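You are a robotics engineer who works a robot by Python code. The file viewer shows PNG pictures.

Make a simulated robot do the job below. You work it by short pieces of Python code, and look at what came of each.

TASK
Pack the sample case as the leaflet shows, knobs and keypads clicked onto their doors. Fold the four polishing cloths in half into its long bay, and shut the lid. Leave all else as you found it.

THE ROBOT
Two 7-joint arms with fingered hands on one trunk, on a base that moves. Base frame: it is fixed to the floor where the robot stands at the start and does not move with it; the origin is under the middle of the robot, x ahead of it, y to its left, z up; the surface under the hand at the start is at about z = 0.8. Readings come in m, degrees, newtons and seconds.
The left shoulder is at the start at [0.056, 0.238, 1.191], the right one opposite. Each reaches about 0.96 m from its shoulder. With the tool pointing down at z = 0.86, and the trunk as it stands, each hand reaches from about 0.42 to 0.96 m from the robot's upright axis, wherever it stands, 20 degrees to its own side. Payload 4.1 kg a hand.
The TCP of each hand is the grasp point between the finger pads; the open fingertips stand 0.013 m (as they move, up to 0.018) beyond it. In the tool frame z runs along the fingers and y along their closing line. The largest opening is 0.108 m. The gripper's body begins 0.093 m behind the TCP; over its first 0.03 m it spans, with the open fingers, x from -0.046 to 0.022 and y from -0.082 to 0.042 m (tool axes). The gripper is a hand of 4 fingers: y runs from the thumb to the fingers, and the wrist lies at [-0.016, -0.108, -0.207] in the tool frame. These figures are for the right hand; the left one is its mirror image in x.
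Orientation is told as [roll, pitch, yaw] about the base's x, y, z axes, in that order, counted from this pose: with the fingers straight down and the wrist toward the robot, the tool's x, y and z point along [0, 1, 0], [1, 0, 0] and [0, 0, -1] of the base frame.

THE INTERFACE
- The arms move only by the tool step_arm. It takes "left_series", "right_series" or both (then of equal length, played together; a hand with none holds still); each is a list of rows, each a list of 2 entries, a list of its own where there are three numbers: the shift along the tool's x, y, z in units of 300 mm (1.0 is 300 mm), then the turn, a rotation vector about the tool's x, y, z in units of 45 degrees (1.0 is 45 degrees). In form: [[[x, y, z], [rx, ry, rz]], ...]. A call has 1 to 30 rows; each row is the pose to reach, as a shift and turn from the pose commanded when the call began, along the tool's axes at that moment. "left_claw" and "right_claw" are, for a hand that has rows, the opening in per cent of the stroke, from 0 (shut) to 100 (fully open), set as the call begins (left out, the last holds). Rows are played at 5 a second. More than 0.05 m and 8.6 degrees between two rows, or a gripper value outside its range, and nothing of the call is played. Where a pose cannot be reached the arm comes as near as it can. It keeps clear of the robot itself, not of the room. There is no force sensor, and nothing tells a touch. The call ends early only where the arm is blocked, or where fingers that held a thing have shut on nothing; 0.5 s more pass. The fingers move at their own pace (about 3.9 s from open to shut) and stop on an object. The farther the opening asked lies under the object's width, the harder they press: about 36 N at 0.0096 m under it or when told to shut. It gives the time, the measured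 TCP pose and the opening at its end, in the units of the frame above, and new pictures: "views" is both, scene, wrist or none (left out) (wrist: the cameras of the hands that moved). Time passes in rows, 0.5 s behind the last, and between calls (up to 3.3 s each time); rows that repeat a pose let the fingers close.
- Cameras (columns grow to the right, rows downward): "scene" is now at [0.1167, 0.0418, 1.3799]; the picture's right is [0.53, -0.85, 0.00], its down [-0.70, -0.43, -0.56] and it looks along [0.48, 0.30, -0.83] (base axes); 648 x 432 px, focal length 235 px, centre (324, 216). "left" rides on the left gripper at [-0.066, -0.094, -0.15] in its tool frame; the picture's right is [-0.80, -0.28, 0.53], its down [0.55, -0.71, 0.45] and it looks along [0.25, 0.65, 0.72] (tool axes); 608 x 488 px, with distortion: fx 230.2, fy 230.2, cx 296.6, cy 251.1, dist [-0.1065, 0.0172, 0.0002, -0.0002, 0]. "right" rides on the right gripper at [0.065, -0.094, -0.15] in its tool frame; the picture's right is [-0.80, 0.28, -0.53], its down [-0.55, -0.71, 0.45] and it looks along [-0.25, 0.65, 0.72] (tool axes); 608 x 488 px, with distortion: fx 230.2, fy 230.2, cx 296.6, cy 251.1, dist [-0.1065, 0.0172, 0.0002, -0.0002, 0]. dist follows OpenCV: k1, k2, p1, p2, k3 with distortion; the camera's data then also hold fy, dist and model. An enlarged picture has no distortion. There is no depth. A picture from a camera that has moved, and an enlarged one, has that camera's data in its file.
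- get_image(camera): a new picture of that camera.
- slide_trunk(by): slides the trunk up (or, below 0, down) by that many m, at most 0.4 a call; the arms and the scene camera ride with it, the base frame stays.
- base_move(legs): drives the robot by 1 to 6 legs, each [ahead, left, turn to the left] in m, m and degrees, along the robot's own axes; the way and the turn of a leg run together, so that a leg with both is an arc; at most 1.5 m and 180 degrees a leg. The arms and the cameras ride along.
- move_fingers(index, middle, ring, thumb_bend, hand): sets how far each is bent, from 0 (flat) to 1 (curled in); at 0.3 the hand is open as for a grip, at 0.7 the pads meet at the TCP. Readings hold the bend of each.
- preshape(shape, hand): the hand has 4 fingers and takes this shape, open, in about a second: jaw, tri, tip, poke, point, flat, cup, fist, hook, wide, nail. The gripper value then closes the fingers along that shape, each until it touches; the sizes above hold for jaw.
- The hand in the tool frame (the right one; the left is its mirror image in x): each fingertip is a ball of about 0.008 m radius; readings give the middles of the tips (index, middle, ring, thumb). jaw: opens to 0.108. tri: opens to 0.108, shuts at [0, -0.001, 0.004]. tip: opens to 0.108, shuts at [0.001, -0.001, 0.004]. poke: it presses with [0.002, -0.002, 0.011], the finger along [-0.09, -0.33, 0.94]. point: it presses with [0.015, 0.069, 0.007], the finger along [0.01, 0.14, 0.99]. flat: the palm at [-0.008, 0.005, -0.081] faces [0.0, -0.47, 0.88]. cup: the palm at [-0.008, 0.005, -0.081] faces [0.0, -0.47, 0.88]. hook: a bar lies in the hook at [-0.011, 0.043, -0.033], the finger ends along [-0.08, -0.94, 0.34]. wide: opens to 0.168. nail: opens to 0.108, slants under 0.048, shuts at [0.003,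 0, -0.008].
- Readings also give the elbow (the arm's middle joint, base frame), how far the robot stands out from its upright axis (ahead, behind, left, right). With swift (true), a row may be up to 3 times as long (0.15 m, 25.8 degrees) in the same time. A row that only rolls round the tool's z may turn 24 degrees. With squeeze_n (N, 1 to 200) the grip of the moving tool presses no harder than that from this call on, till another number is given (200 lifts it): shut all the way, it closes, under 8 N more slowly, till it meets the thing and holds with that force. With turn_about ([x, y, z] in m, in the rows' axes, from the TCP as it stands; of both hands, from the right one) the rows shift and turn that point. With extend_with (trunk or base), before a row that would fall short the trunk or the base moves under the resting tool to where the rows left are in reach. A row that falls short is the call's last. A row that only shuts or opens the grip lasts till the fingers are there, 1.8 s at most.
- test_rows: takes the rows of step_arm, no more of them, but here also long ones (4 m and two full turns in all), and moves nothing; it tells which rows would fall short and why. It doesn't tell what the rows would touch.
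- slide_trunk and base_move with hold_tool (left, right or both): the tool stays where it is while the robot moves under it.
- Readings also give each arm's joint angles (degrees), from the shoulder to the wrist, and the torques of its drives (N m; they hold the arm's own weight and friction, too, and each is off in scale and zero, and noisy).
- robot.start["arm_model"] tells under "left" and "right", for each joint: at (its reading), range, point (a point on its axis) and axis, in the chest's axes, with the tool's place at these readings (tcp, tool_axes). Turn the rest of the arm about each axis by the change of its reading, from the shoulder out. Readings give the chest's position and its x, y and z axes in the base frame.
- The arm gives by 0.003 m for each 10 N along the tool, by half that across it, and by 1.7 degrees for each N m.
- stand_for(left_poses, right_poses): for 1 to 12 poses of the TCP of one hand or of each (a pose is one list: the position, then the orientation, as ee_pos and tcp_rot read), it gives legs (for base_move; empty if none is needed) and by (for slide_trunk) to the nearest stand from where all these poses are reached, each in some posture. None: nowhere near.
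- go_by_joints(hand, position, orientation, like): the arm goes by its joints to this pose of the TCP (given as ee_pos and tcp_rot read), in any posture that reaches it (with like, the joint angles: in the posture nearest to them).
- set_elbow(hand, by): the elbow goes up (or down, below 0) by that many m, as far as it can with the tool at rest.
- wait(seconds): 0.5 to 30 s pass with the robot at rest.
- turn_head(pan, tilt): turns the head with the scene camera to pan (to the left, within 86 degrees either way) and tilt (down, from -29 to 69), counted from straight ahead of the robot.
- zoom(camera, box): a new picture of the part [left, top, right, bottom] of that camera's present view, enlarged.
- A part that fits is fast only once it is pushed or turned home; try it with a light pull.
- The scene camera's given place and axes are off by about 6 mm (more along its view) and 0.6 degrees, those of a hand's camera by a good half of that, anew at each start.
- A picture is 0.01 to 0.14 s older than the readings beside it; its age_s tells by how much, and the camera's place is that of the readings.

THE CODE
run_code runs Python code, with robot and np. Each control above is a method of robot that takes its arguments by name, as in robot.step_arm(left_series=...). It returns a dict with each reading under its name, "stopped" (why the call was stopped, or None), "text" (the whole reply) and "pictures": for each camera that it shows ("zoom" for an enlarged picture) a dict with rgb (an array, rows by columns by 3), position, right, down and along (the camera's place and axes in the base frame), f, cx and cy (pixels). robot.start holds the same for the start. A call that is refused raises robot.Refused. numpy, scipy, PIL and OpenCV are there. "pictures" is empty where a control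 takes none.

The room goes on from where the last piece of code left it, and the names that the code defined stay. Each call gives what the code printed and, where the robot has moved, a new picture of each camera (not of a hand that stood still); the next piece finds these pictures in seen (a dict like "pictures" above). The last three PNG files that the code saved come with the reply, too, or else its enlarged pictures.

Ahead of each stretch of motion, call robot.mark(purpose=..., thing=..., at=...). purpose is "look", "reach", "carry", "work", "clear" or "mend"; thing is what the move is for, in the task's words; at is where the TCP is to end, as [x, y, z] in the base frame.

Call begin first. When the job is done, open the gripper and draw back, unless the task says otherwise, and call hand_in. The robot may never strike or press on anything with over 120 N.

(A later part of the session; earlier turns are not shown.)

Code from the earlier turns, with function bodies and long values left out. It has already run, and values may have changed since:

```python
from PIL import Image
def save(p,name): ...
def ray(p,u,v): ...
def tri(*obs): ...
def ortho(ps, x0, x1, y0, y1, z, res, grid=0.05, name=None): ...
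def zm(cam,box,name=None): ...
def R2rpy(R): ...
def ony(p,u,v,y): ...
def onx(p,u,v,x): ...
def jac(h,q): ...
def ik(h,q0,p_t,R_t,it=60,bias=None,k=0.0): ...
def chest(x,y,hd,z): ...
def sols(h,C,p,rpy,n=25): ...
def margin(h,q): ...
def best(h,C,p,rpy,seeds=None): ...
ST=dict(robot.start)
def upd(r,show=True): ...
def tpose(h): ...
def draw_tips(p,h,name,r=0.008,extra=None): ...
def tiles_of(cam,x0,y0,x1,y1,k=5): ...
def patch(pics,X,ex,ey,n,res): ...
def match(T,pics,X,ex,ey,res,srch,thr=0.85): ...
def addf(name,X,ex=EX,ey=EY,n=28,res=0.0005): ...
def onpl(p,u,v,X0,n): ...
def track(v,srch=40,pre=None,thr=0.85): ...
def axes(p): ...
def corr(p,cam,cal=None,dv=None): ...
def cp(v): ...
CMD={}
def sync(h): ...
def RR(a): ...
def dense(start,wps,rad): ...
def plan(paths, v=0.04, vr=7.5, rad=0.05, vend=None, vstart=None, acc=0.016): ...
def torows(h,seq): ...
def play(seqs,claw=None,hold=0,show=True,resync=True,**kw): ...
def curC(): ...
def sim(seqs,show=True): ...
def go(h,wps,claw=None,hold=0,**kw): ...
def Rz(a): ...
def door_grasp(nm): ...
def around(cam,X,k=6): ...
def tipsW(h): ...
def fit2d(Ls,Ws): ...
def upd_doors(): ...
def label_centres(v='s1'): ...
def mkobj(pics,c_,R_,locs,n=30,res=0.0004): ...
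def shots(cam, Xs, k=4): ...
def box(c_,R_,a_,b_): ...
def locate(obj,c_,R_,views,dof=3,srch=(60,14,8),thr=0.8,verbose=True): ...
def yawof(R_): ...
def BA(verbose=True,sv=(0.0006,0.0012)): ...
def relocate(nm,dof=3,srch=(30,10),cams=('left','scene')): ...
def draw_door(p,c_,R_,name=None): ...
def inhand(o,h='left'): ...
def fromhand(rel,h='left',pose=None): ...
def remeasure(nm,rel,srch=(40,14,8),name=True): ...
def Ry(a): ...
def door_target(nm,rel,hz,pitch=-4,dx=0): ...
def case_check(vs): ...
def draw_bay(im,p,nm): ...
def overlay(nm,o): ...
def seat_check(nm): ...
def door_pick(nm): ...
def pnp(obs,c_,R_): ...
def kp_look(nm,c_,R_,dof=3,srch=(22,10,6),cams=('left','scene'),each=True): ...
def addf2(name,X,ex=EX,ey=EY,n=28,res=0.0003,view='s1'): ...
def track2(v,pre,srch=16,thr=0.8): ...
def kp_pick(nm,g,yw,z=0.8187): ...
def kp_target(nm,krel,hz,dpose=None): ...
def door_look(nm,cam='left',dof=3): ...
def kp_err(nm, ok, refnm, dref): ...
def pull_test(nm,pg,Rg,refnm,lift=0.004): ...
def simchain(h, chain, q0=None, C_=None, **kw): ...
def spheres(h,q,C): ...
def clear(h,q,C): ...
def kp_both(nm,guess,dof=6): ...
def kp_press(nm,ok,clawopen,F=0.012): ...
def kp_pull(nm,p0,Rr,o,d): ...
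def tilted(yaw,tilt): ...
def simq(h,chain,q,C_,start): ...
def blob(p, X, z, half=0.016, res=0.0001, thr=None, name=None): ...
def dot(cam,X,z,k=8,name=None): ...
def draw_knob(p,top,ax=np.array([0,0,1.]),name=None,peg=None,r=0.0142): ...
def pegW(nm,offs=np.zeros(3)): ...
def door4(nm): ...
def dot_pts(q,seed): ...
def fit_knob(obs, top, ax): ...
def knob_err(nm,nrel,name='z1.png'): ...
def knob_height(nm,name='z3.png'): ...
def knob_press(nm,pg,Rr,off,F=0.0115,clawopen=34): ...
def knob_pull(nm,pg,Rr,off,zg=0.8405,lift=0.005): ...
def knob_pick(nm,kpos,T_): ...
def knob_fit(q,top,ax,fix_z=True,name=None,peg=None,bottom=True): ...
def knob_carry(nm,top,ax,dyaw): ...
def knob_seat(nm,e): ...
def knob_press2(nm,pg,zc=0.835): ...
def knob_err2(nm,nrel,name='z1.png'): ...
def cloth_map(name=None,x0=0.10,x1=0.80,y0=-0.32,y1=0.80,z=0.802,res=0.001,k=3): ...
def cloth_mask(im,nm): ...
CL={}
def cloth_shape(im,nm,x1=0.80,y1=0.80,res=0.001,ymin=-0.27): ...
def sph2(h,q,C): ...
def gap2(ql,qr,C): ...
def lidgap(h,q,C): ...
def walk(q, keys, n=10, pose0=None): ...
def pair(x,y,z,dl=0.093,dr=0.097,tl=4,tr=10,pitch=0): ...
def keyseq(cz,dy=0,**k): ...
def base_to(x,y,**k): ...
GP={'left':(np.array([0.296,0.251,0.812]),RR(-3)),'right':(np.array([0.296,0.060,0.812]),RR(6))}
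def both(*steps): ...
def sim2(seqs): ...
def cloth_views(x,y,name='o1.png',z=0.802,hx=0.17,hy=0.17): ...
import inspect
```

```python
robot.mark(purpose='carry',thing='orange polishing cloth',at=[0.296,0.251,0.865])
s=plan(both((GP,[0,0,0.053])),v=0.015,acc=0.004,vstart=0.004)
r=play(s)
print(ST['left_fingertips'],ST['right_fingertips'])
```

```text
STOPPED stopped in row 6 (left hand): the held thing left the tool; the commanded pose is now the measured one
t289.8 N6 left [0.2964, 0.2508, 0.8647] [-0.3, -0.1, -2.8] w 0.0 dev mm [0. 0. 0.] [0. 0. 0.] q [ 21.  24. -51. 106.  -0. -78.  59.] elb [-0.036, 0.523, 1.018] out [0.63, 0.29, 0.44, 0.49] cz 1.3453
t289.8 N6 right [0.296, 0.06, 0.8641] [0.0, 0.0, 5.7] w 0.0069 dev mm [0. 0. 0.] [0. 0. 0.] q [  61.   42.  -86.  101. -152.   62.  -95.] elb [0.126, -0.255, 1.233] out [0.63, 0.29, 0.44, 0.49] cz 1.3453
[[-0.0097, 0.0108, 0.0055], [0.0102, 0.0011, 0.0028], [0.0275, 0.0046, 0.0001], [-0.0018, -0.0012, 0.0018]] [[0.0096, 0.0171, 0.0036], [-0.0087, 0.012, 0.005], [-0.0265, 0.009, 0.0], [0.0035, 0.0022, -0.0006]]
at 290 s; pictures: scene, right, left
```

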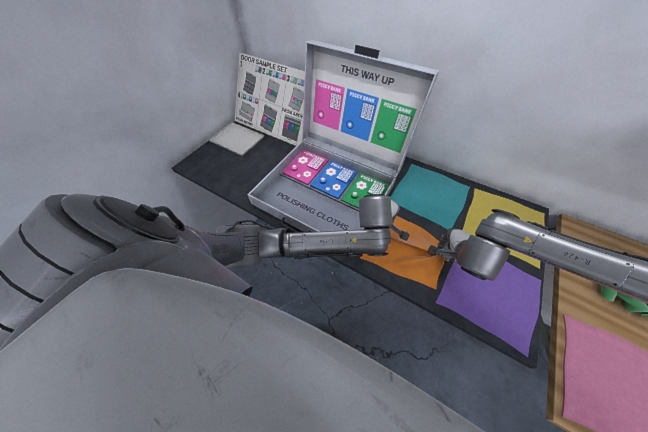

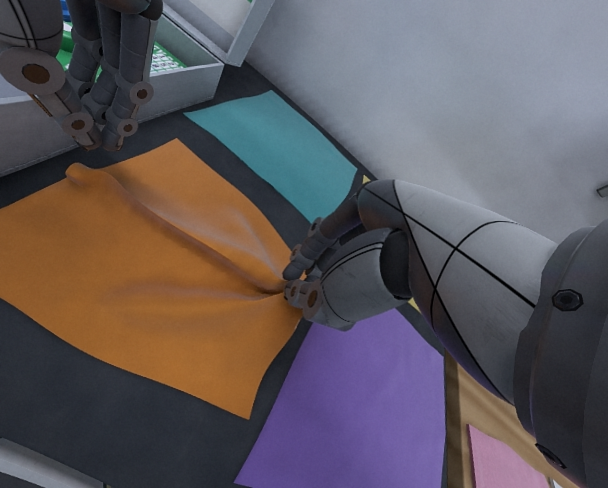

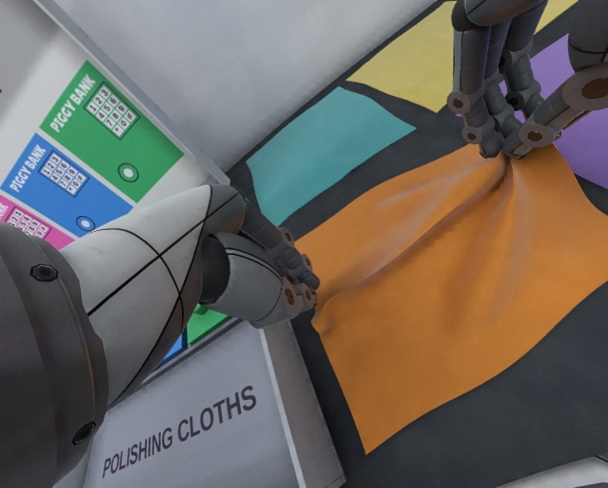

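```python
cloth_views(0.30,0.17,'o1.png')
pr=around('right',[0.30,0.25,0.805],4); save(pr,'o2.png') if True else None
```

```text
at 290 s; pictures: o1.png, o2.png
```

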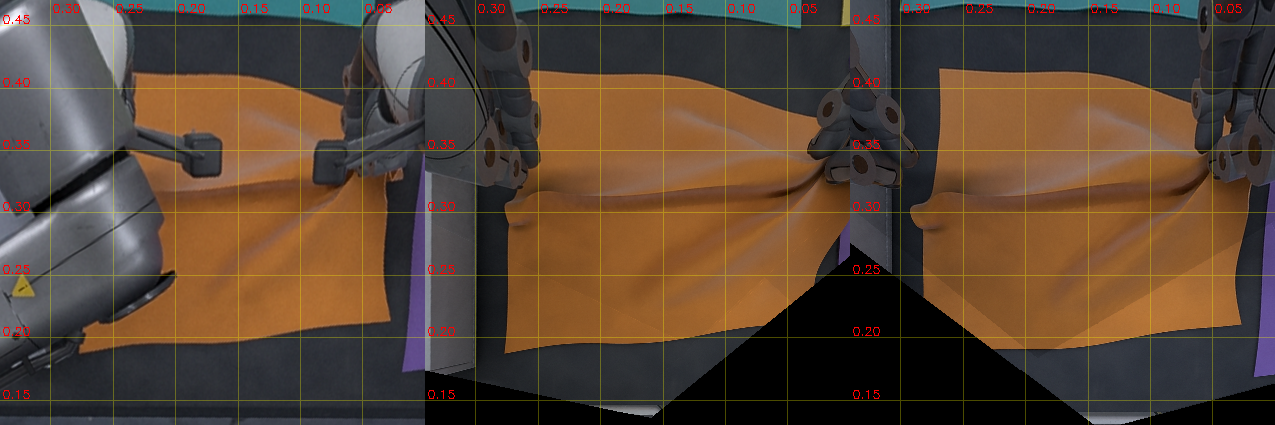

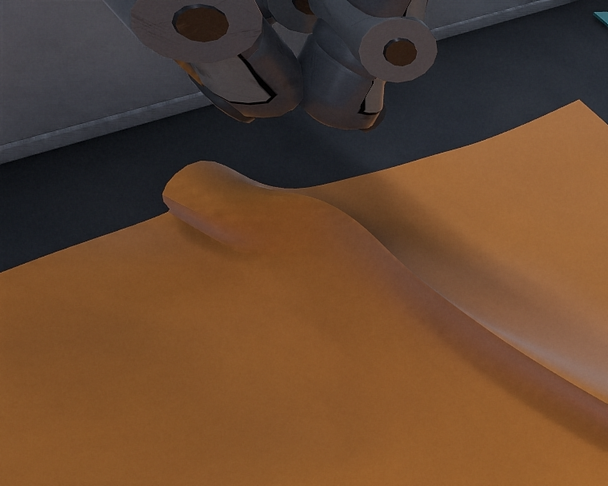

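```python
robot.mark(purpose='mend',thing='orange polishing cloth',at=[0.297,0.243,0.8115])
s=plan({'left':[([0.297,0.243,0.84],-3,0.005),([0.297,0.243,0.8115],-3,0.008)]},acc=0.004,vstart=0.003,vend=0.002,rad=0.01)
print(len(s['left']))
r=play(s,claw=44,hold=1)
print(ST['left_fingertips'])
cloth_views(0.30,0.17,'o1.png')
```

```text
10
t292.5 N11 left [0.2977, 0.2423, 0.8137] [0.1, -0.2, -2.9] w 0.0467 dev mm [ 0.7 -0.7  2.2] [ 0.1 -0.2  0.1] q [ 20.  21. -53.  98.  -4. -71.  60.] elb [-0.047, 0.508, 1.008] out [0.64, 0.29, 0.42, 0.49] cz 1.3454
[[-0.0094, 0.031, 0.0037], [0.009, 0.0305, 0.004], [0.0266, 0.0329, 0.0003], [0.0025, -0.0316, 0.0032]]
at 292 s; pictures: scene, left, o1.png
```

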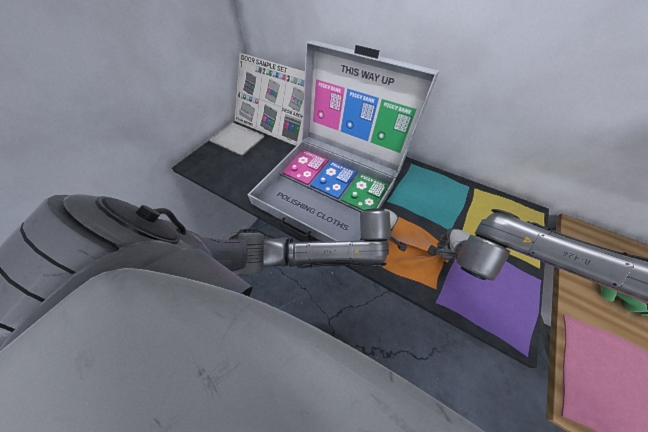

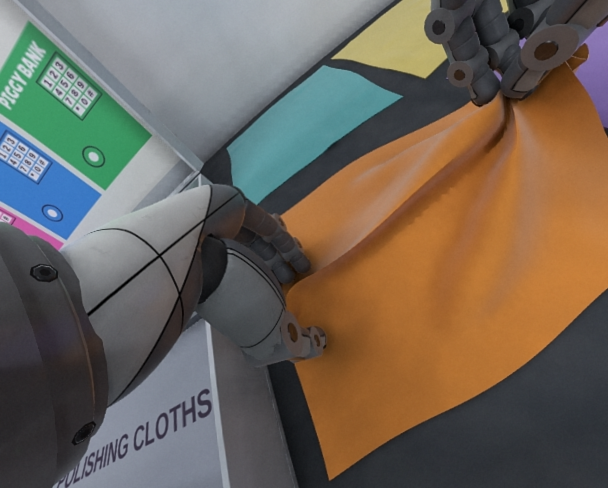

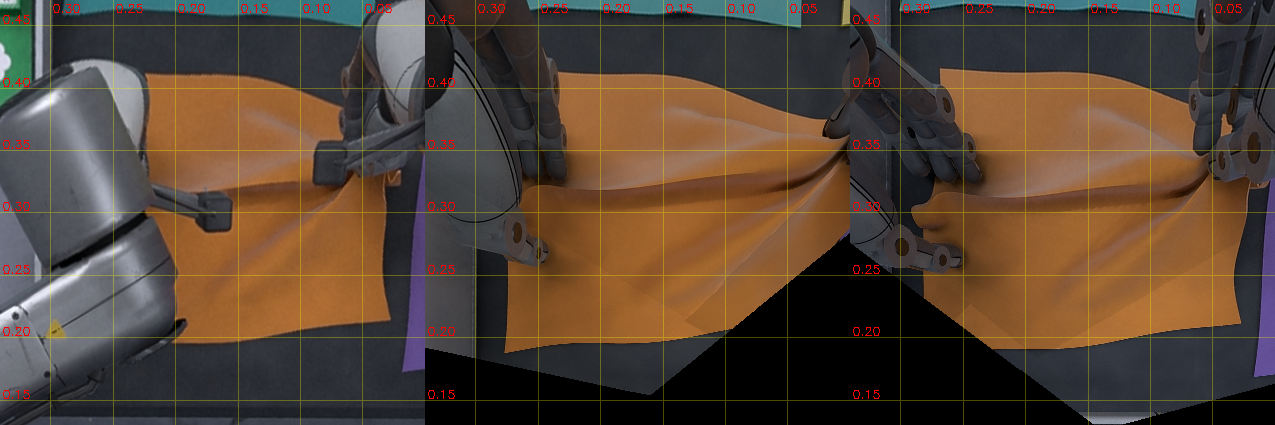

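```python
robot.mark(purpose='mend',thing='orange polishing cloth',at=[0.297,0.243,0.8115])
r=play({'left':[CMD['left']]*8},claw=0,squeeze_n=25)
print(ST['left_fingertips'],ST['left_bend'])
cloth_views(0.30,0.17,'o1.png')
save(around('right',[0.30,0.245,0.812],4),'o2.png')
```

```text
t297.0 N8 left [0.2968, 0.2435, 0.8132] [0.1, -0.1, -2.8] w 0.0064 dev mm [-0.2  0.5  1.7] [ 0.1 -0.1  0.2] q [ 20.  21. -53.  98.  -4. -71.  60.] elb [-0.047, 0.508, 1.008] out [0.63, 0.29, 0.42, 0.49] cz 1.3454
[[-0.009, 0.016, 0.0041], [0.0101, 0.0163, 0.0015], [0.0274, 0.0152, 0.0], [-0.0028, 0.0012, 0.0017]] [0.64, 0.65, 0.65, 0.7]
at 297 s; pictures: scene, left, o1.png, o2.png
```

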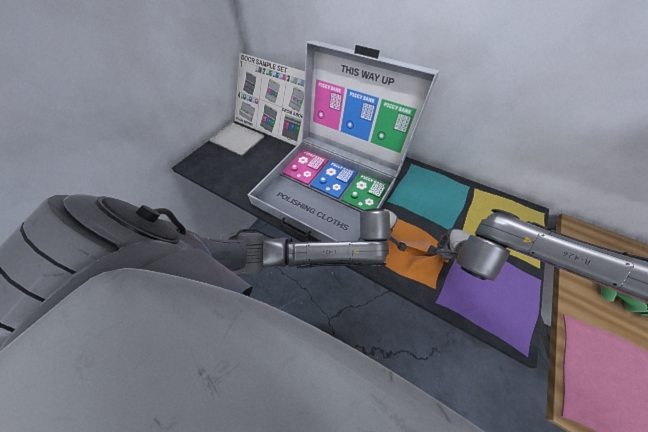

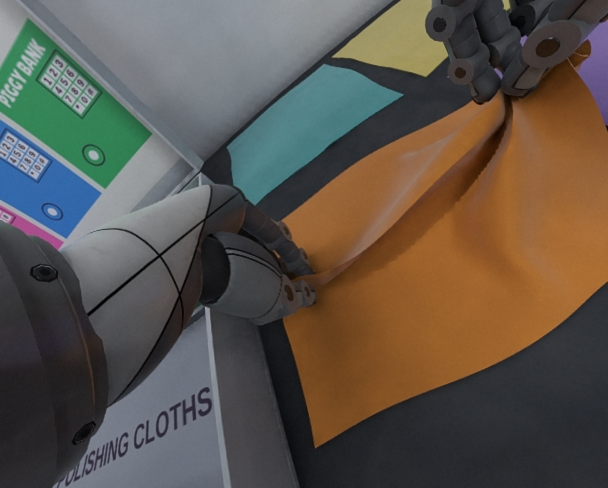

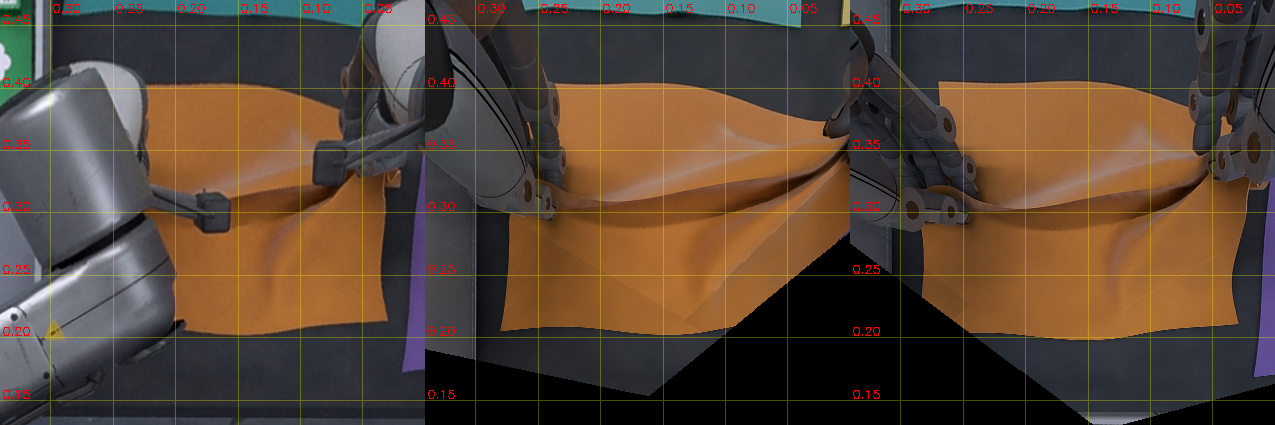

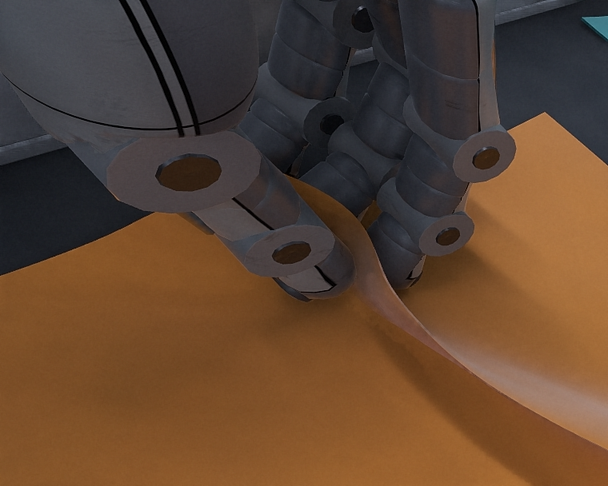

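```python
robot.mark(purpose='carry',thing='orange polishing cloth',at=[0.29,0.247,0.98])
s=plan({'left':[([0.297,0.245,0.868],-3,0.014),([0.295,0.247,0.94],-3,0.02),([0.285,0.247,0.98],-3,0.02)],
        'right':[([0.296,0.06,0.880],6,0.014),([0.295,0.06,0.94],6,0.02),([0.285,0.06,0.98],6,0.02)]},acc=0.004,vstart=0.004,rad=0.02)
if sim2(s): r=play(s)
print(ST['left_fingertips'],ST['right_fingertips'])
```

```text
sim N 13 L [ 26.  24. -46. 121.   6. -97.  56.] 18 R [  70.   49.  -82.  113. -141.   69.  -97.] 12 gap 0.027 lid 0.208
every row is in reach
left fingertips at the last pose, as now bent (base frame): [[0.3, 0.238, 0.976], [0.301, 0.256, 0.978], [0.301, 0.274, 0.98], [0.286, 0.244, 0.978]]
right fingertips at the last pose, as now bent (base frame): [[0.3, 0.072, 0.976], [0.297, 0.052, 0.975], [0.295, 0.035, 0.98], [0.286, 0.064, 0.98]]
t300.8 N13 left [0.2849, 0.2469, 0.9802] [0.2, 0.1, -2.8] w 0.0031 dev mm [-0.1 -0.1  0.2] [0.2 0.1 0.2] q [ 27.  23. -47. 121.   6. -98.  56.] elb [0.001, 0.515, 1.035] out [0.62, 0.29, 0.43, 0.51] cz 1.3454
t300.8 N13 right [0.2846, 0.0599, 0.9797] [0.0, 0.0, 5.7] w 0.005 dev mm [-0.4 -0.1 -0.3] [ 0.   0.  -0.3] q [  70.   49.  -82.  114. -141.   70.  -96.] elb [0.133, -0.277, 1.306] out [0.62, 0.29, 0.43, 0.51] cz 1.3454
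[[-0.0094, 0.0179, 0.0056], [0.0101, 0.0163, 0.0015], [0.0266, 0.0134, 0.0008], [-0.0032, 0.004, 0.0027]] [[0.0101, 0.0161, 0.0038], [-0.01, 0.0106, 0.0049], [-0.0271, 0.0084, 0.0], [0.0038, 0.0023, -0.0002]]
at 301 s; pictures: scene, right, left
```

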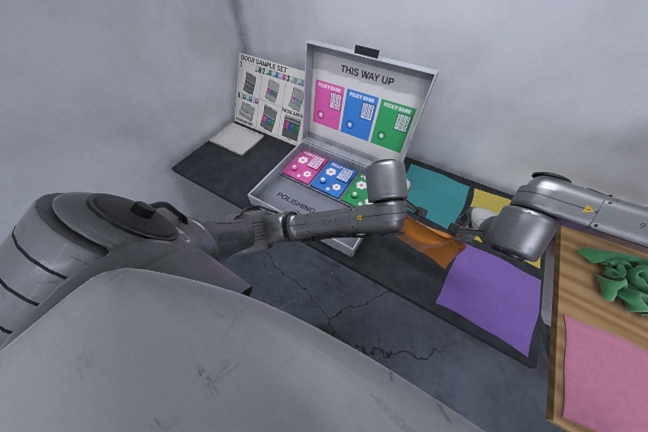

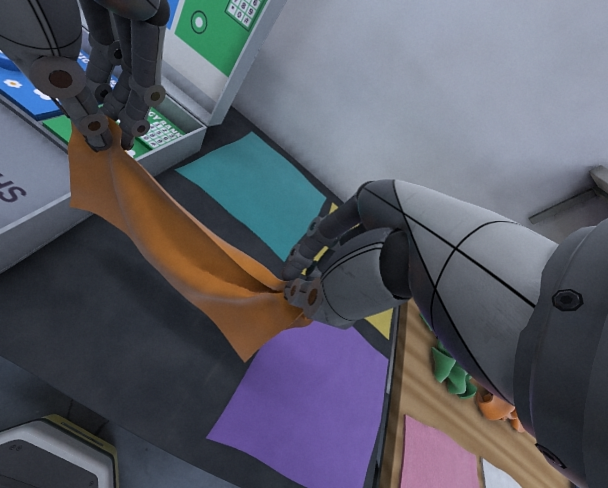

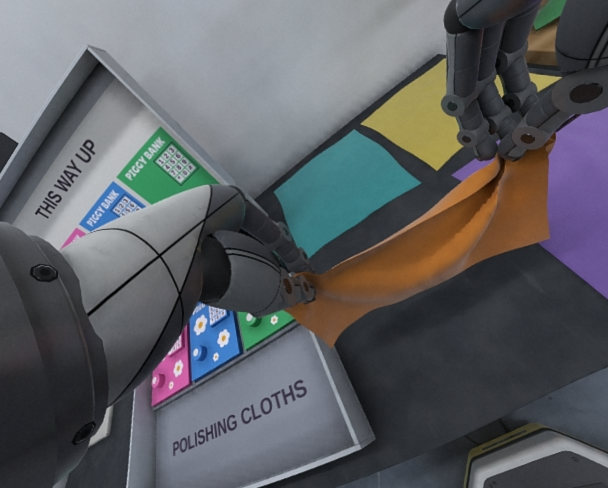

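```python
pl=zm('left',[260,110,580,367]); pr=zm('right',[40,100,360,385]); ps=zm('scene',[380,190,490,280])
save(pl,'o1.png'); save(pr,'o2.png'); save(ps,'o3.png')
```

```text
at 301 s; pictures: o1.png, o2.png, o3.png
```

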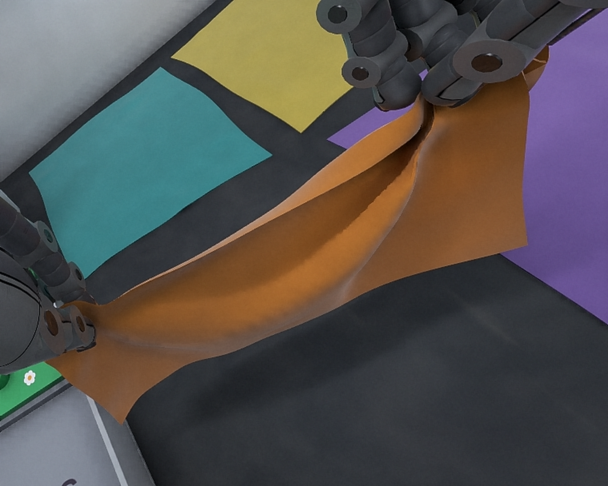

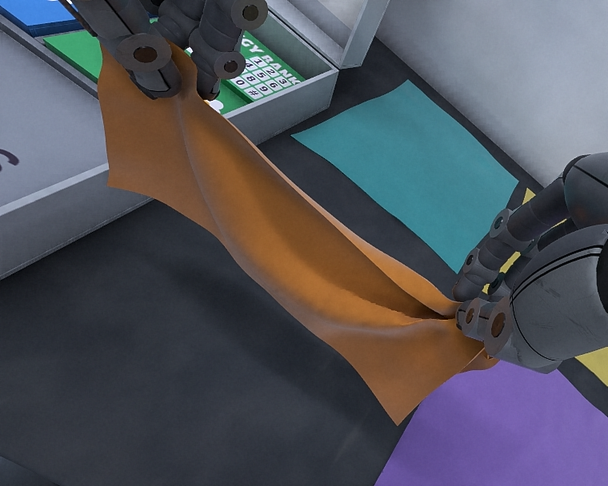

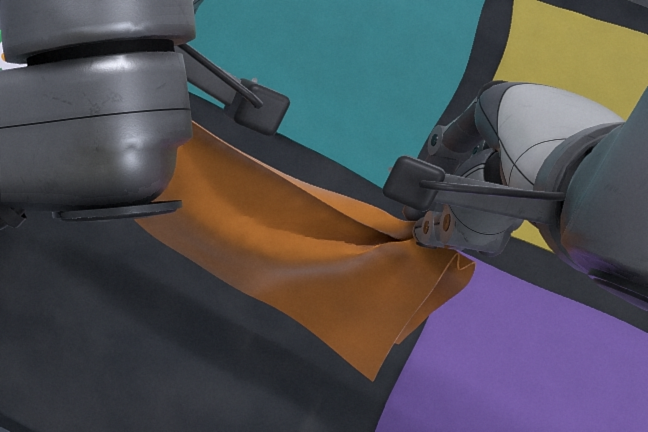

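```python
cl,cr,cs=corr(pl,'left'),corr(pr,'right'),corr(ps,'scene')
print('nl',tri((cl,124,422),(cr,108,187)))
print('nr',tri((cl,527,246),(cr,398,425),(cs,373,381)))
o,d=ray(cs,398,343)
for z in(0.85,0.86,0.87,0.88,0.9): print(z,(o+d*(z-o[2])/d[2]).round(3))
print('swag',tri((cl,350,300),(cr,310,333)))
```

```text
nl (array([0.2658, 0.2692, 0.8963]), [0.0023, 0.0023])
nr (array([0.2473, 0.0404, 0.8762]), [0.0002, 0.0004, 0.0005])
0.85 [0.298 0.026 0.85 ]
0.86 [0.291 0.029 0.86 ]
0.87 [0.284 0.031 0.87 ]
0.88 [0.278 0.034 0.88 ]
0.9 [0.265 0.04  0.9  ]
swag (array([0.2559, 0.1273, 0.9117]), [0.0018, 0.0018])
at 301 s; pictures: none, as the robot has not moved
```

```python
def simv(paths,Cs,q0=None,start=None,**kw):
    # paths: list of path dicts; Cs: chest positions (x,y) per stage; hands ride with the base between stages
    q={h:np.array(ST[h+'_joint angles']) for h in('left','right')} if q0 is None else dict(q0)
    keep=dict(CMD); C0=curC(); prev=C0[0].copy()
    if start: 
        for h in start: CMD[h]=start[h]
    for P,c in zip(paths,Cs):
        cp=prev.copy(); 
        if c is not None: cp[:len(c)]=c
        for h in q: CMD[h]=(CMD[h][0]+cp-prev,CMD[h][1])
        prev=cp; C_=(cp,C0[1]); s=plan(P,**kw); gs=[];mg={h:[] for h in q};lg=[]
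        st=CMD['left'][0].round(3)
        for i in range(len(s['left'])):
            for h in q:
                p,R=s[h][i]; q[h],e=ik(h,q[h],C_[1].T@(p-C_[0]),C_[1].T@R); mg[h].append(margin(h,q[h]) if e<0.002 else -1); lg.append(lidgap(h,q[h],C_))
            gs.append(gap2(q['left'],q['right'],C_)[0])
        print('from',st,'N',i+1,'L',q['left'].round(0),round(min(mg['left'])),'R',q['right'].round(0),round(min(mg['right'])),'gap',round(min(gs),3),'lid',round(min(lg),3))
        for h in q: CMD[h]=s[h][-1]
    for h in keep: CMD[h]=keep[h]
    return q
def pr_(x,y,z,pitch=0): return pair(x,y,z,0.0935,0.0935,3,6,pitch)
for bx,xr in((-0.33,0.235),(-0.36,0.265),(-0.38,0.285)):
    print(bx)
    simv([both((pr_(xr,0.1535,1.0),[0,0,0])),both((pr_(0.17,0.595,0.96),[0,0,0]),(pr_(0.315,0.595,0.824),[0,0,0]))],[None,(bx,0.607)])
```

```text
-0.33
from [0.285 0.247 0.98 ] N 4 L [  24.   23.  -48.  130.    3. -104.   58.] 11 R [  71.   50.  -81.  123. -142.   76.  -91.] 21 gap 0.028 lid 0.262
from [0.174 0.689 1.   ] N 8 L [ 28.  20. -50.  86.   4. -66.  57.] 13 R [  62.   35.  -87.   79. -147.   48. -104.] 15 gap 0.028 lid 0.187
-0.36
from [0.285 0.247 0.98 ] N 3 L [  26.   23.  -46.  126.    6. -102.   57.] 13 R [  71.   50.  -81.  118. -140.   73.  -95.] 23 gap 0.028 lid 0.26
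from [0.174 0.689 1.   ] N 8 L [ 31.  18. -49.  80.   6. -63.  56.] 15 R [  63.   33.  -86.   71. -142.   44. -109.] 18 gap 0.028 lid 0.187
-0.38
from [0.285 0.247 0.98 ] N 2 L [  28.   23.  -45.  123.    7. -100.   56.] 15 R [  72.   50.  -81.  114. -139.   70.  -97.] 24 gap 0.028 lid 0.255
from [0.174 0.689 1.   ] N 8 L [ 34.  17. -49.  76.   7. -61.  55.] 17 R [  63.   31.  -86.   66. -139.   42. -114.] 20 gap 0.028 lid 0.187
at 301 s; pictures: none, as the robot has not moved
```

```python
robot.mark(purpose='carry',thing='orange polishing cloth',at=[0.175,0.689,1.0])
s=plan(both((pr_(0.24,0.1535,1.0),[0,0,0])),v=0.02,acc=0.006)
r=play(s)
if not r['stopped']:
    r=base_to(-0.335,0.607)
    print(ST['left_fingertips'],ST['right_fingertips'])
```

```text
t302.8 N5 left [0.2397, 0.2468, 0.9997] [0.2, 0.1, -2.8] w 0.0027 dev mm [-0.3 -0.2 -0.3] [0.2 0.1 0.2] q [  25.   23.  -49.  129.    4. -104.   58.] elb [-0.012, 0.518, 1.029] out [0.57, 0.29, 0.43, 0.52] cz 1.3453
t302.8 N5 right [0.2396, 0.0601, 0.9995] [0.0, 0.0, 5.7] w 0.005 dev mm [-0.4  0.1 -0.5] [ 0.   0.  -0.3] q [  71.   51.  -81.  123. -142.   76.  -91.] elb [0.129, -0.284, 1.313] out [0.57, 0.29, 0.43, 0.52] cz 1.3453
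t 306.2 stopped None base [-0.3414, 0.6165, -1.2] out [0.57, 0.29, 0.43, 0.52] chest [-0.3371, 0.6155, 1.3453]
  left [0.1731, 0.6939, 0.9999] [0.2, 0.1, -3.2] w 0.0027 q [24.8, 23.3, -48.6, 129.3, 3.7, -104.5, 58.0] elb [-0.076, 0.967, 1.029]
  right [0.1717, 0.5071, 0.9995] [0.0, 0.0, 5.3] w 0.005 q [70.7, 50.9, -80.9, 122.8, -141.5, 76.3, -91.3] elb [0.059, 0.164, 1.313]
[[-0.0094, 0.0179, 0.0056], [0.0101, 0.0163, 0.0015], [0.0266, 0.0134, 0.0008], [-0.0032, 0.004, 0.0027]] [[0.0101, 0.0161, 0.0038], [-0.01, 0.0106, 0.0049], [-0.0271, 0.0084, 0.0], [0.0038, 0.0023, -0.0002]]
at 306 s; pictures: scene, right, left
```

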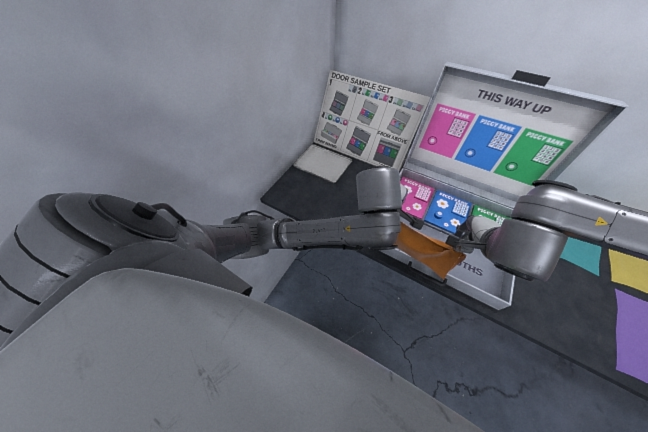

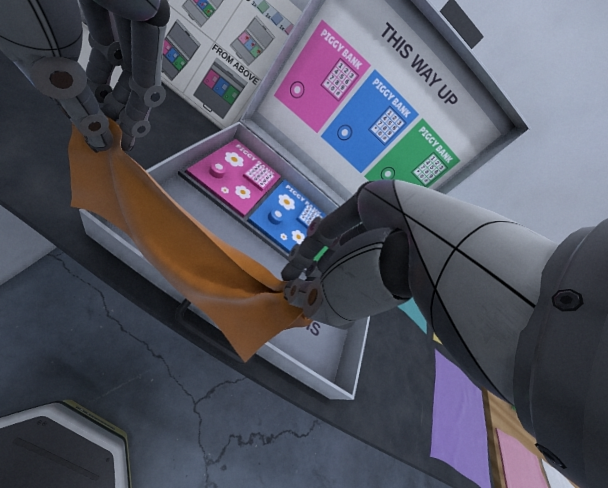

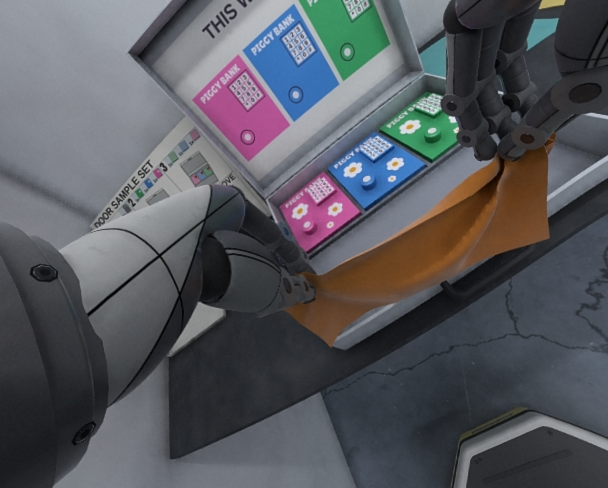

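```python
cloth_views(0.27,0.56,'o1.png',z=0.855,hx=0.15,hy=0.22)
save(zm('scene',[310,65,440,170]),'o2.png')
save(zm('right',[150,0,310,128]),'o3.png')
```

```text
at 307 s; pictures: o1.png, o2.png, o3.png
```

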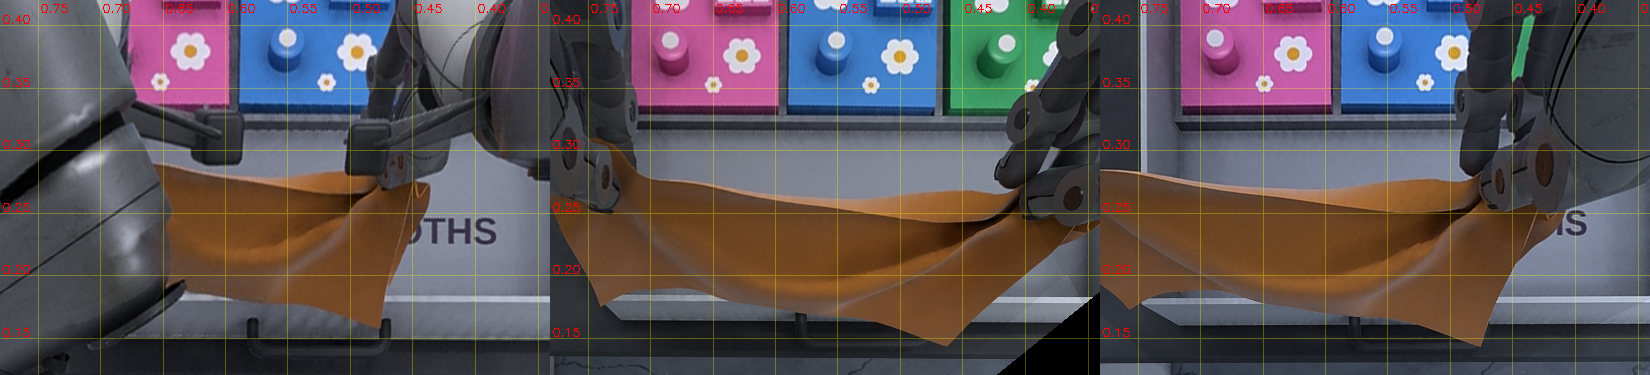

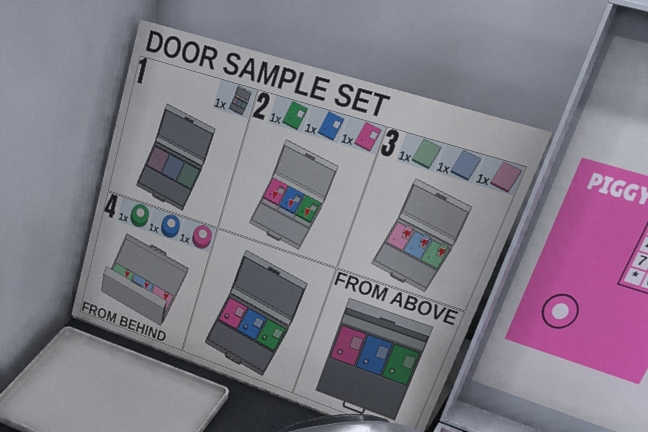

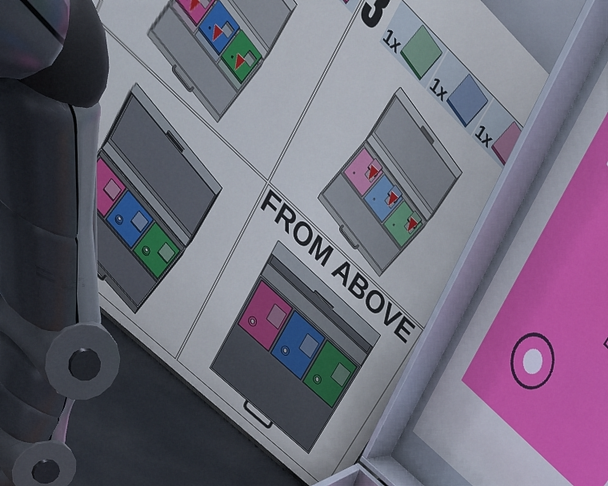

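```python
robot.mark(purpose='carry',thing='orange polishing cloth',at=[0.308,0.69,0.825])
s=plan(both((pr_(0.175,0.598,0.955),[0,0,0],0.02),(pr_(0.275,0.597,0.845),[0,0,0],0.018),(pr_(0.308,0.597,0.825),[0,0,0],0.01)),acc=0.004,rad=0.03)
if sim2(s): r=play(s)
cloth_views(0.27,0.58,'o1.png',z=0.808,hx=0.14,hy=0.19)
```

```text
sim N 17 L [ 28.  20. -51.  86.   4. -67.  58.] 12 R [  62.   36.  -87.   79. -146.   48. -104.] 15 gap 0.027 lid 0.194
every row is in reach
left fingertips at the last pose, as now bent (base frame): [[0.325, 0.681, 0.82], [0.324, 0.7, 0.823], [0.322, 0.717, 0.825], [0.312, 0.688, 0.823]]
right fingertips at the last pose, as now bent (base frame): [[0.323, 0.515, 0.821], [0.32, 0.494, 0.82], [0.319, 0.477, 0.825], [0.31, 0.506, 0.825]]
t310.5 N17 left [0.308, 0.691, 0.8248] [0.2, 0.2, -3.2] w 0.0027 dev mm [ 0.   0.5 -0.2] [ 0.2  0.2 -0.2] q [ 28.  20. -51.  87.   4. -67.  58.] elb [-0.055, 0.939, 1.033] out [0.71, 0.29, 0.41, 0.46] cz 1.3452
t310.5 N17 right [0.3083, 0.5039, 0.825] [0.0, 0.1, 5.8] w 0.0048 dev mm [0.3 0.4 0. ] [-0.   0.1 -0.2] q [  62.   36.  -87.   80. -147.   48. -104.] elb [0.07, 0.23, 1.221] out [0.71, 0.29, 0.41, 0.46] cz 1.3452
at 311 s; pictures: scene, right, left, o1.png
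```

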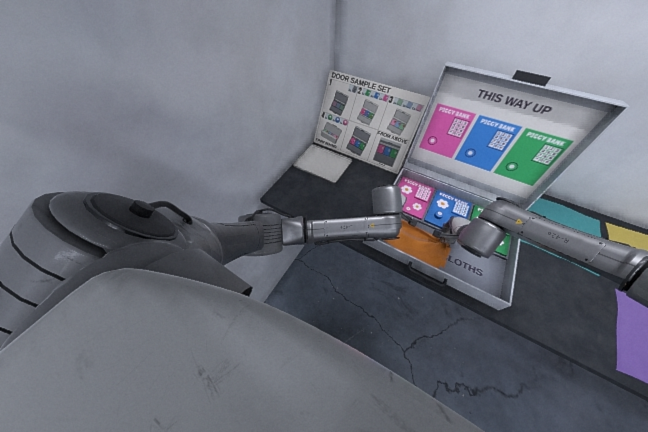

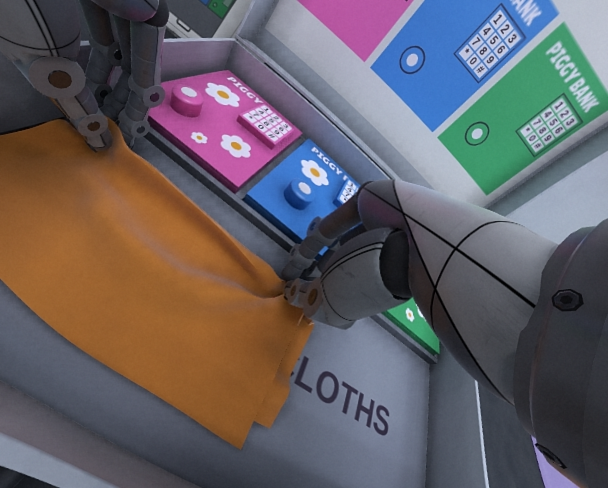

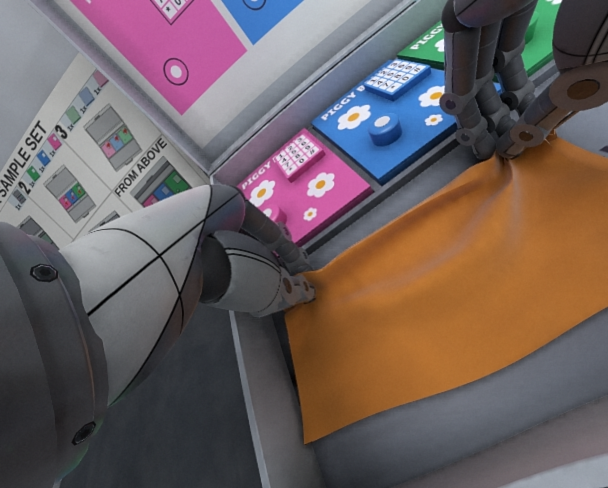

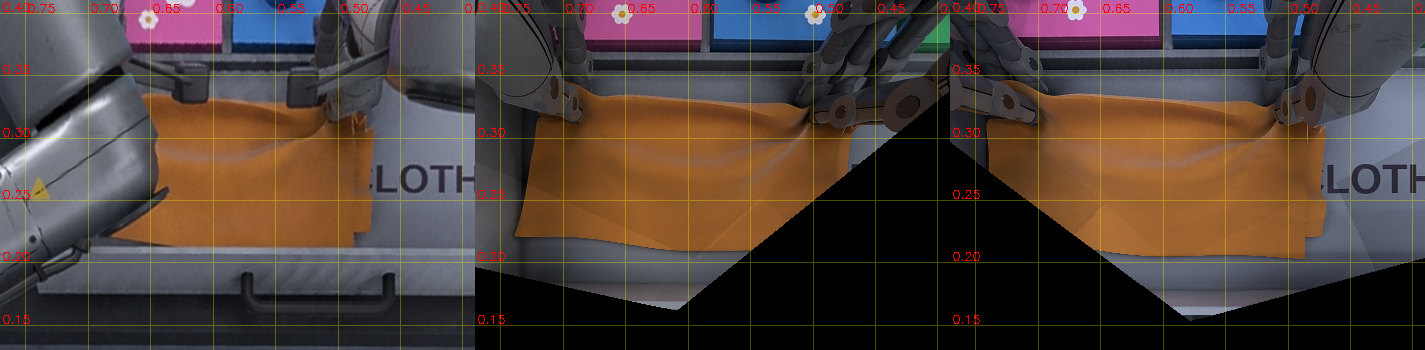

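```python
robot.mark(purpose='clear',thing='orange polishing cloth',at=[0.305,0.69,0.905])
s=plan(both((pr_(0.314,0.597,0.85),[0,0,0],0.01),(pr_(0.305,0.597,0.905),[0,0,0],0.02)),acc=0.004,rad=0.02,vstart=0.003)
s={h:[CMD[h]]*3+v for h,v in s.items()}
r=play(s,claw=55)
cloth_views(0.27,0.58,'o1.png',z=0.808,hx=0.14,hy=0.19)
```

```text
t314.2 N12 left [0.3051, 0.6903, 0.9052] [0.2, 0.1, -3.2] w 0.0583 dev mm [ 0.1 -0.2  0.2] [ 0.2  0.1 -0.2] q [ 31.  22. -48.  98.   8. -79.  56.] elb [-0.038, 0.951, 1.049] out [0.72, 0.29, 0.42, 0.48] cz 1.3456
t314.2 N12 right [0.3051, 0.5036, 0.9058] [0.0, 0.0, 5.8] w 0.0587 dev mm [0.1 0.1 0.8] [ 0.   0.  -0.2] q [  68.   42.  -85.   90. -141.   54. -104.] elb [0.076, 0.207, 1.273] out [0.72, 0.29, 0.42, 0.48] cz 1.3456
at 314 s; pictures: scene, right, left, o1.png
```

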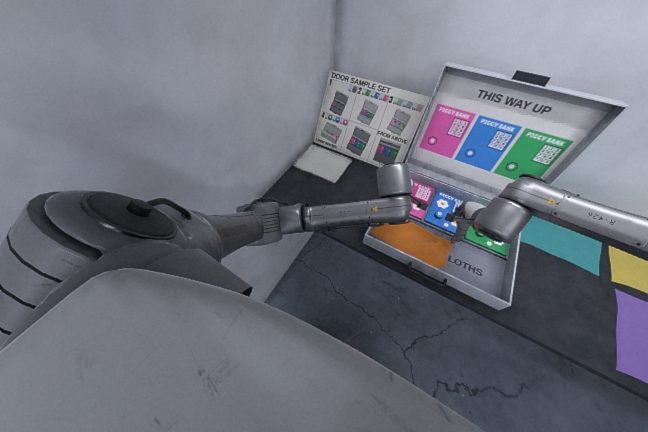

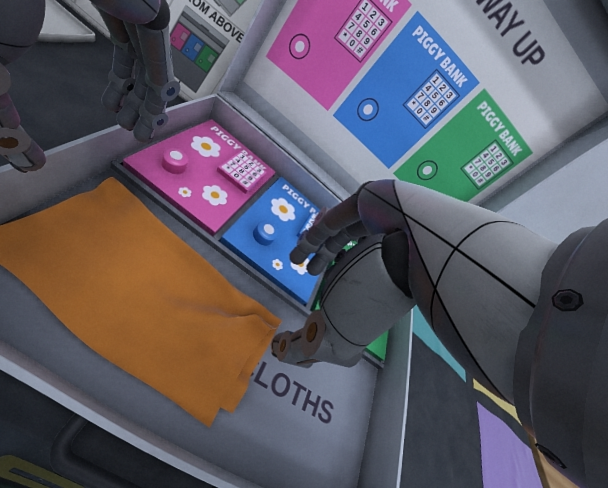

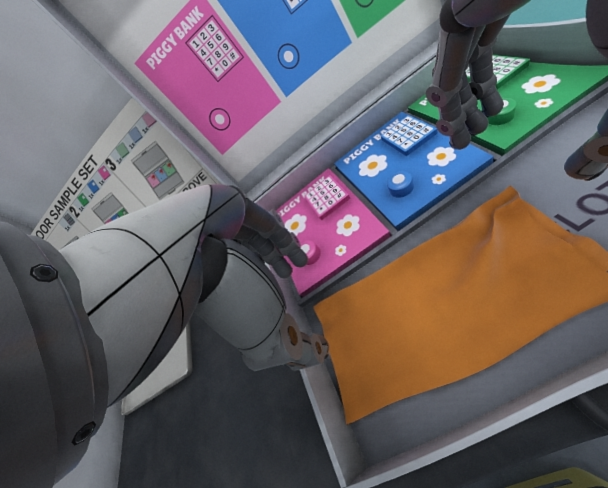

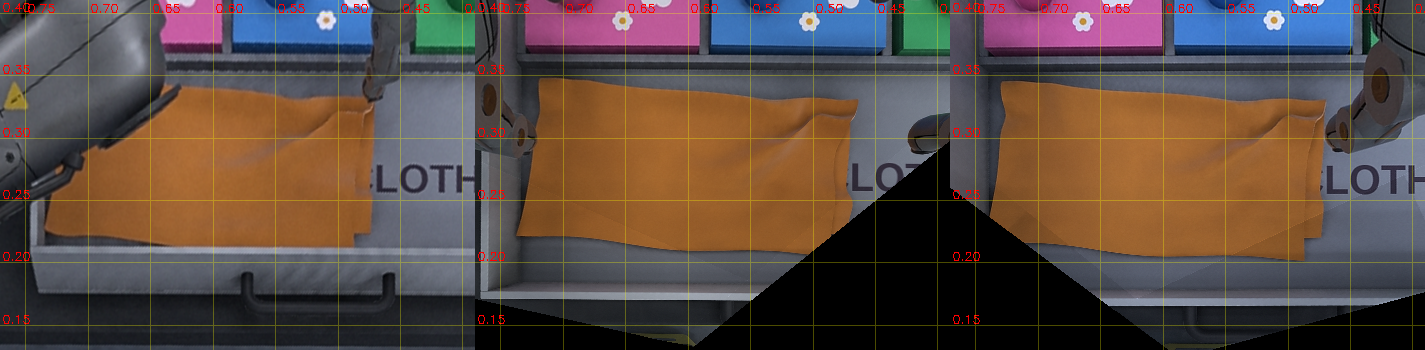

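```python
save(zm('right',[160,280,320,440]),'o1.png'); save(zm('left',[280,260,440,440]),'o2.png')
(im,pics)=cloth_map('o3.png'); 
for nm in('purple','teal','yellow'):
    try: CL[nm+'_now']=cloth_shape(im,nm)
    except Exception as e: print(nm,e)
print(CL.keys())
```

```text
purple centre [ 0.3042 -0.0283] area 0.0177 corners fl fr nl nr [[0.426, -0.001], [0.426, -0.079], [0.174, 0.018], [0.177, -0.047]]
teal centre [0.5278 0.145 ] area 0.0324 corners fl fr nl nr [[0.601, 0.239], [0.596, 0.026], [0.46, 0.269], [0.447, 0.041]]
yellow centre [ 0.5258 -0.0416] area 0.0137 corners fl fr nl nr [[0.596, 0.003], [0.588, -0.1], [0.45, 0.008], [0.457, -0.083]]
dict_keys(['teal', 'yellow', 'orange', 'purple', 'purple_now', 'teal_now', 'yellow_now'])
at 314 s; pictures: o1.png, o2.png, o3.png
```

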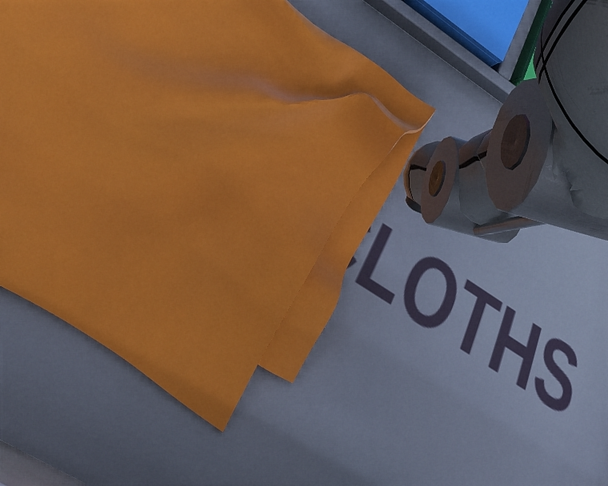

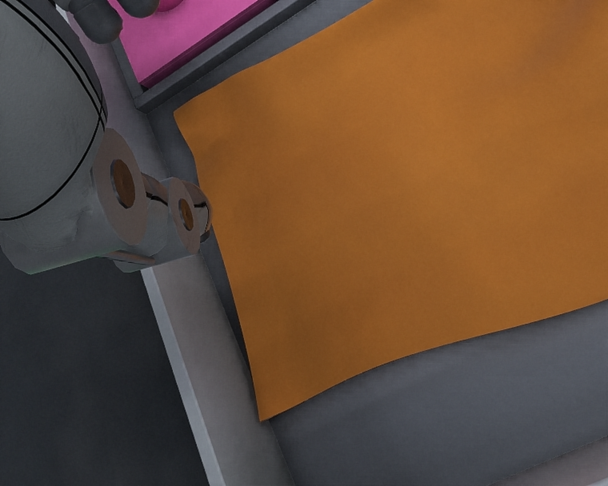

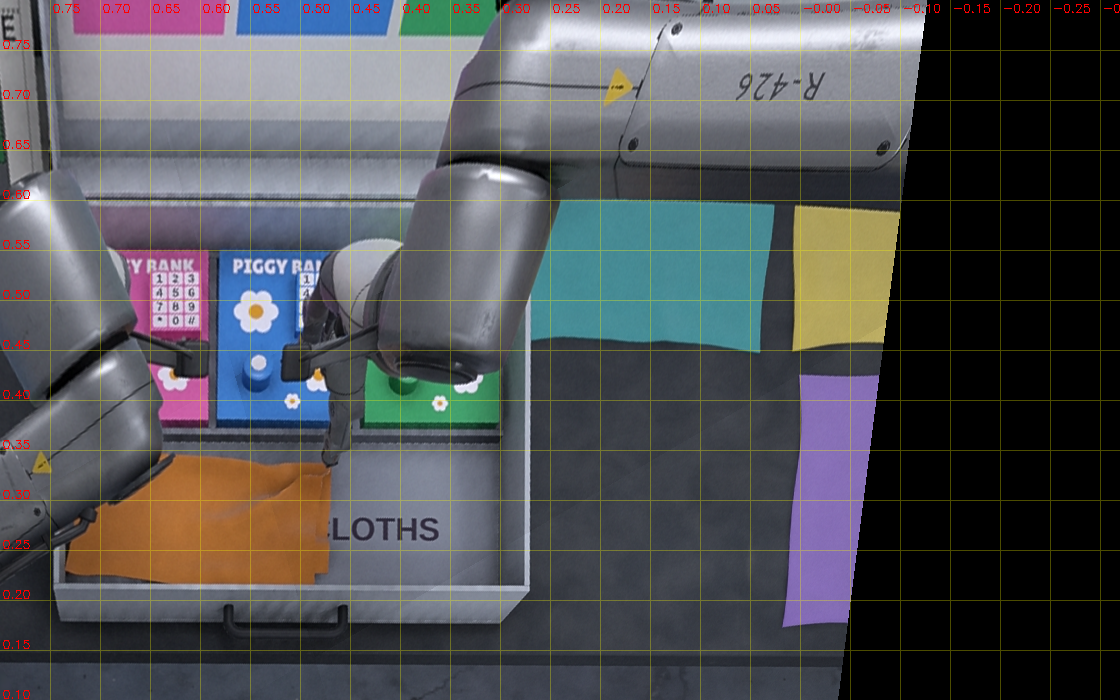

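```python
p=robot.get_image(camera='right')['pictures']['right']
save(zm('right',[430,330,608,488]),'o1.png')
ortho([p],-0.3,0.8,-0.9,0.4,0.80,0.002,grid=0.1,name='o2.png')
print(CL['purple'].keys() if isinstance(CL['purple'],dict) else CL['purple'])
```

```text
dict_keys(['c', 'cor', 'W'])
at 314 s; pictures: o1.png, o2.png
```

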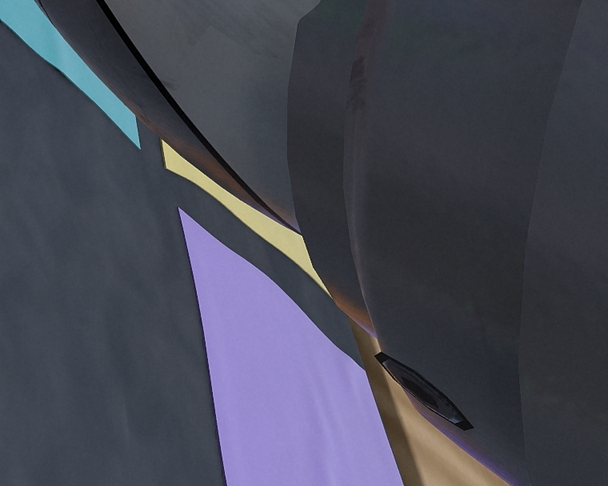

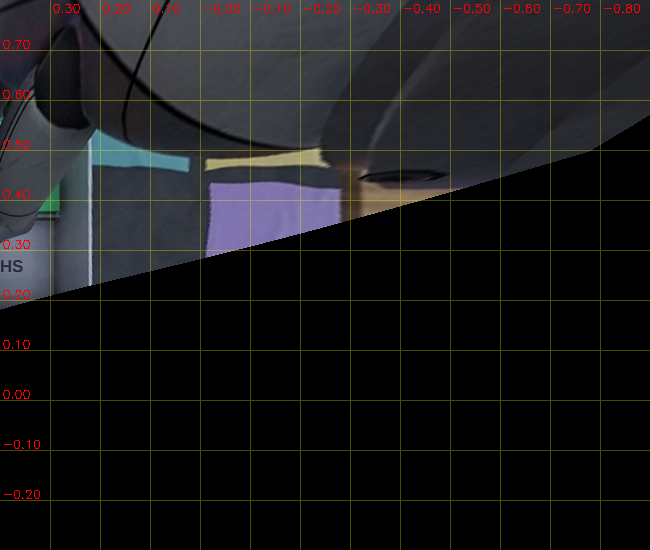

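```python
p=dict(robot.get_image(camera='scene')['pictures']['scene']); p=corr(p,'scene')
p['position']=np.array(p['position'])+np.array([0.0664,-0.450,0])
for uv in((548,422),(535,366),(557,213),(437,303)):
    o,d=ray(p,*uv); print(uv,[(o+d*(z-o[2])/d[2]).round(3) for z in(0.8,0.75)])
```

```text
(548, 422) [array([ 0.036, -0.287,  0.8  ]), array([ 0.048, -0.321,  0.75 ])]
(535, 366) [array([ 0.144, -0.253,  0.8  ]), array([ 0.164, -0.284,  0.75 ])]
(557, 213) [array([ 0.729, -0.29 ,  0.8  ]), array([ 0.79 , -0.324,  0.75 ])]
(437, 303) [array([0.174, 0.011, 0.8  ]), array([ 0.196, -0.003,  0.75 ])]
at 314 s; pictures: none, as the robot has not moved
```

```python
robot.mark(purpose='reach',thing='purple polishing cloth',at=[0.30,-0.02,0.905])
r=base_to(-0.340,-0.095)
cloth_views(0.295,-0.115,'o1.png')
```

```text
t 318.0 stopped None base [-0.3443, -0.1031, -0.5] out [0.72, 0.29, 0.42, 0.48] chest [-0.336, -0.1076, 1.3456]
  left [0.3045, -0.0268, 0.9051] [0.3, 0.1, -2.8] w 0.0583 q [31.1, 22.1, -48.1, 98.5, 7.7, -78.9, 56.0] elb [-0.04, 0.233, 1.048]
  right [0.3059, -0.2139, 0.905] [0.1, 0.0, 6.2] w 0.0587 q [68.2, 42.1, -85.4, 90.1, -140.7, 54.2, -104.5] elb [0.079, -0.51, 1.273]
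at 318 s; pictures: scene, right, left, o1.png
```

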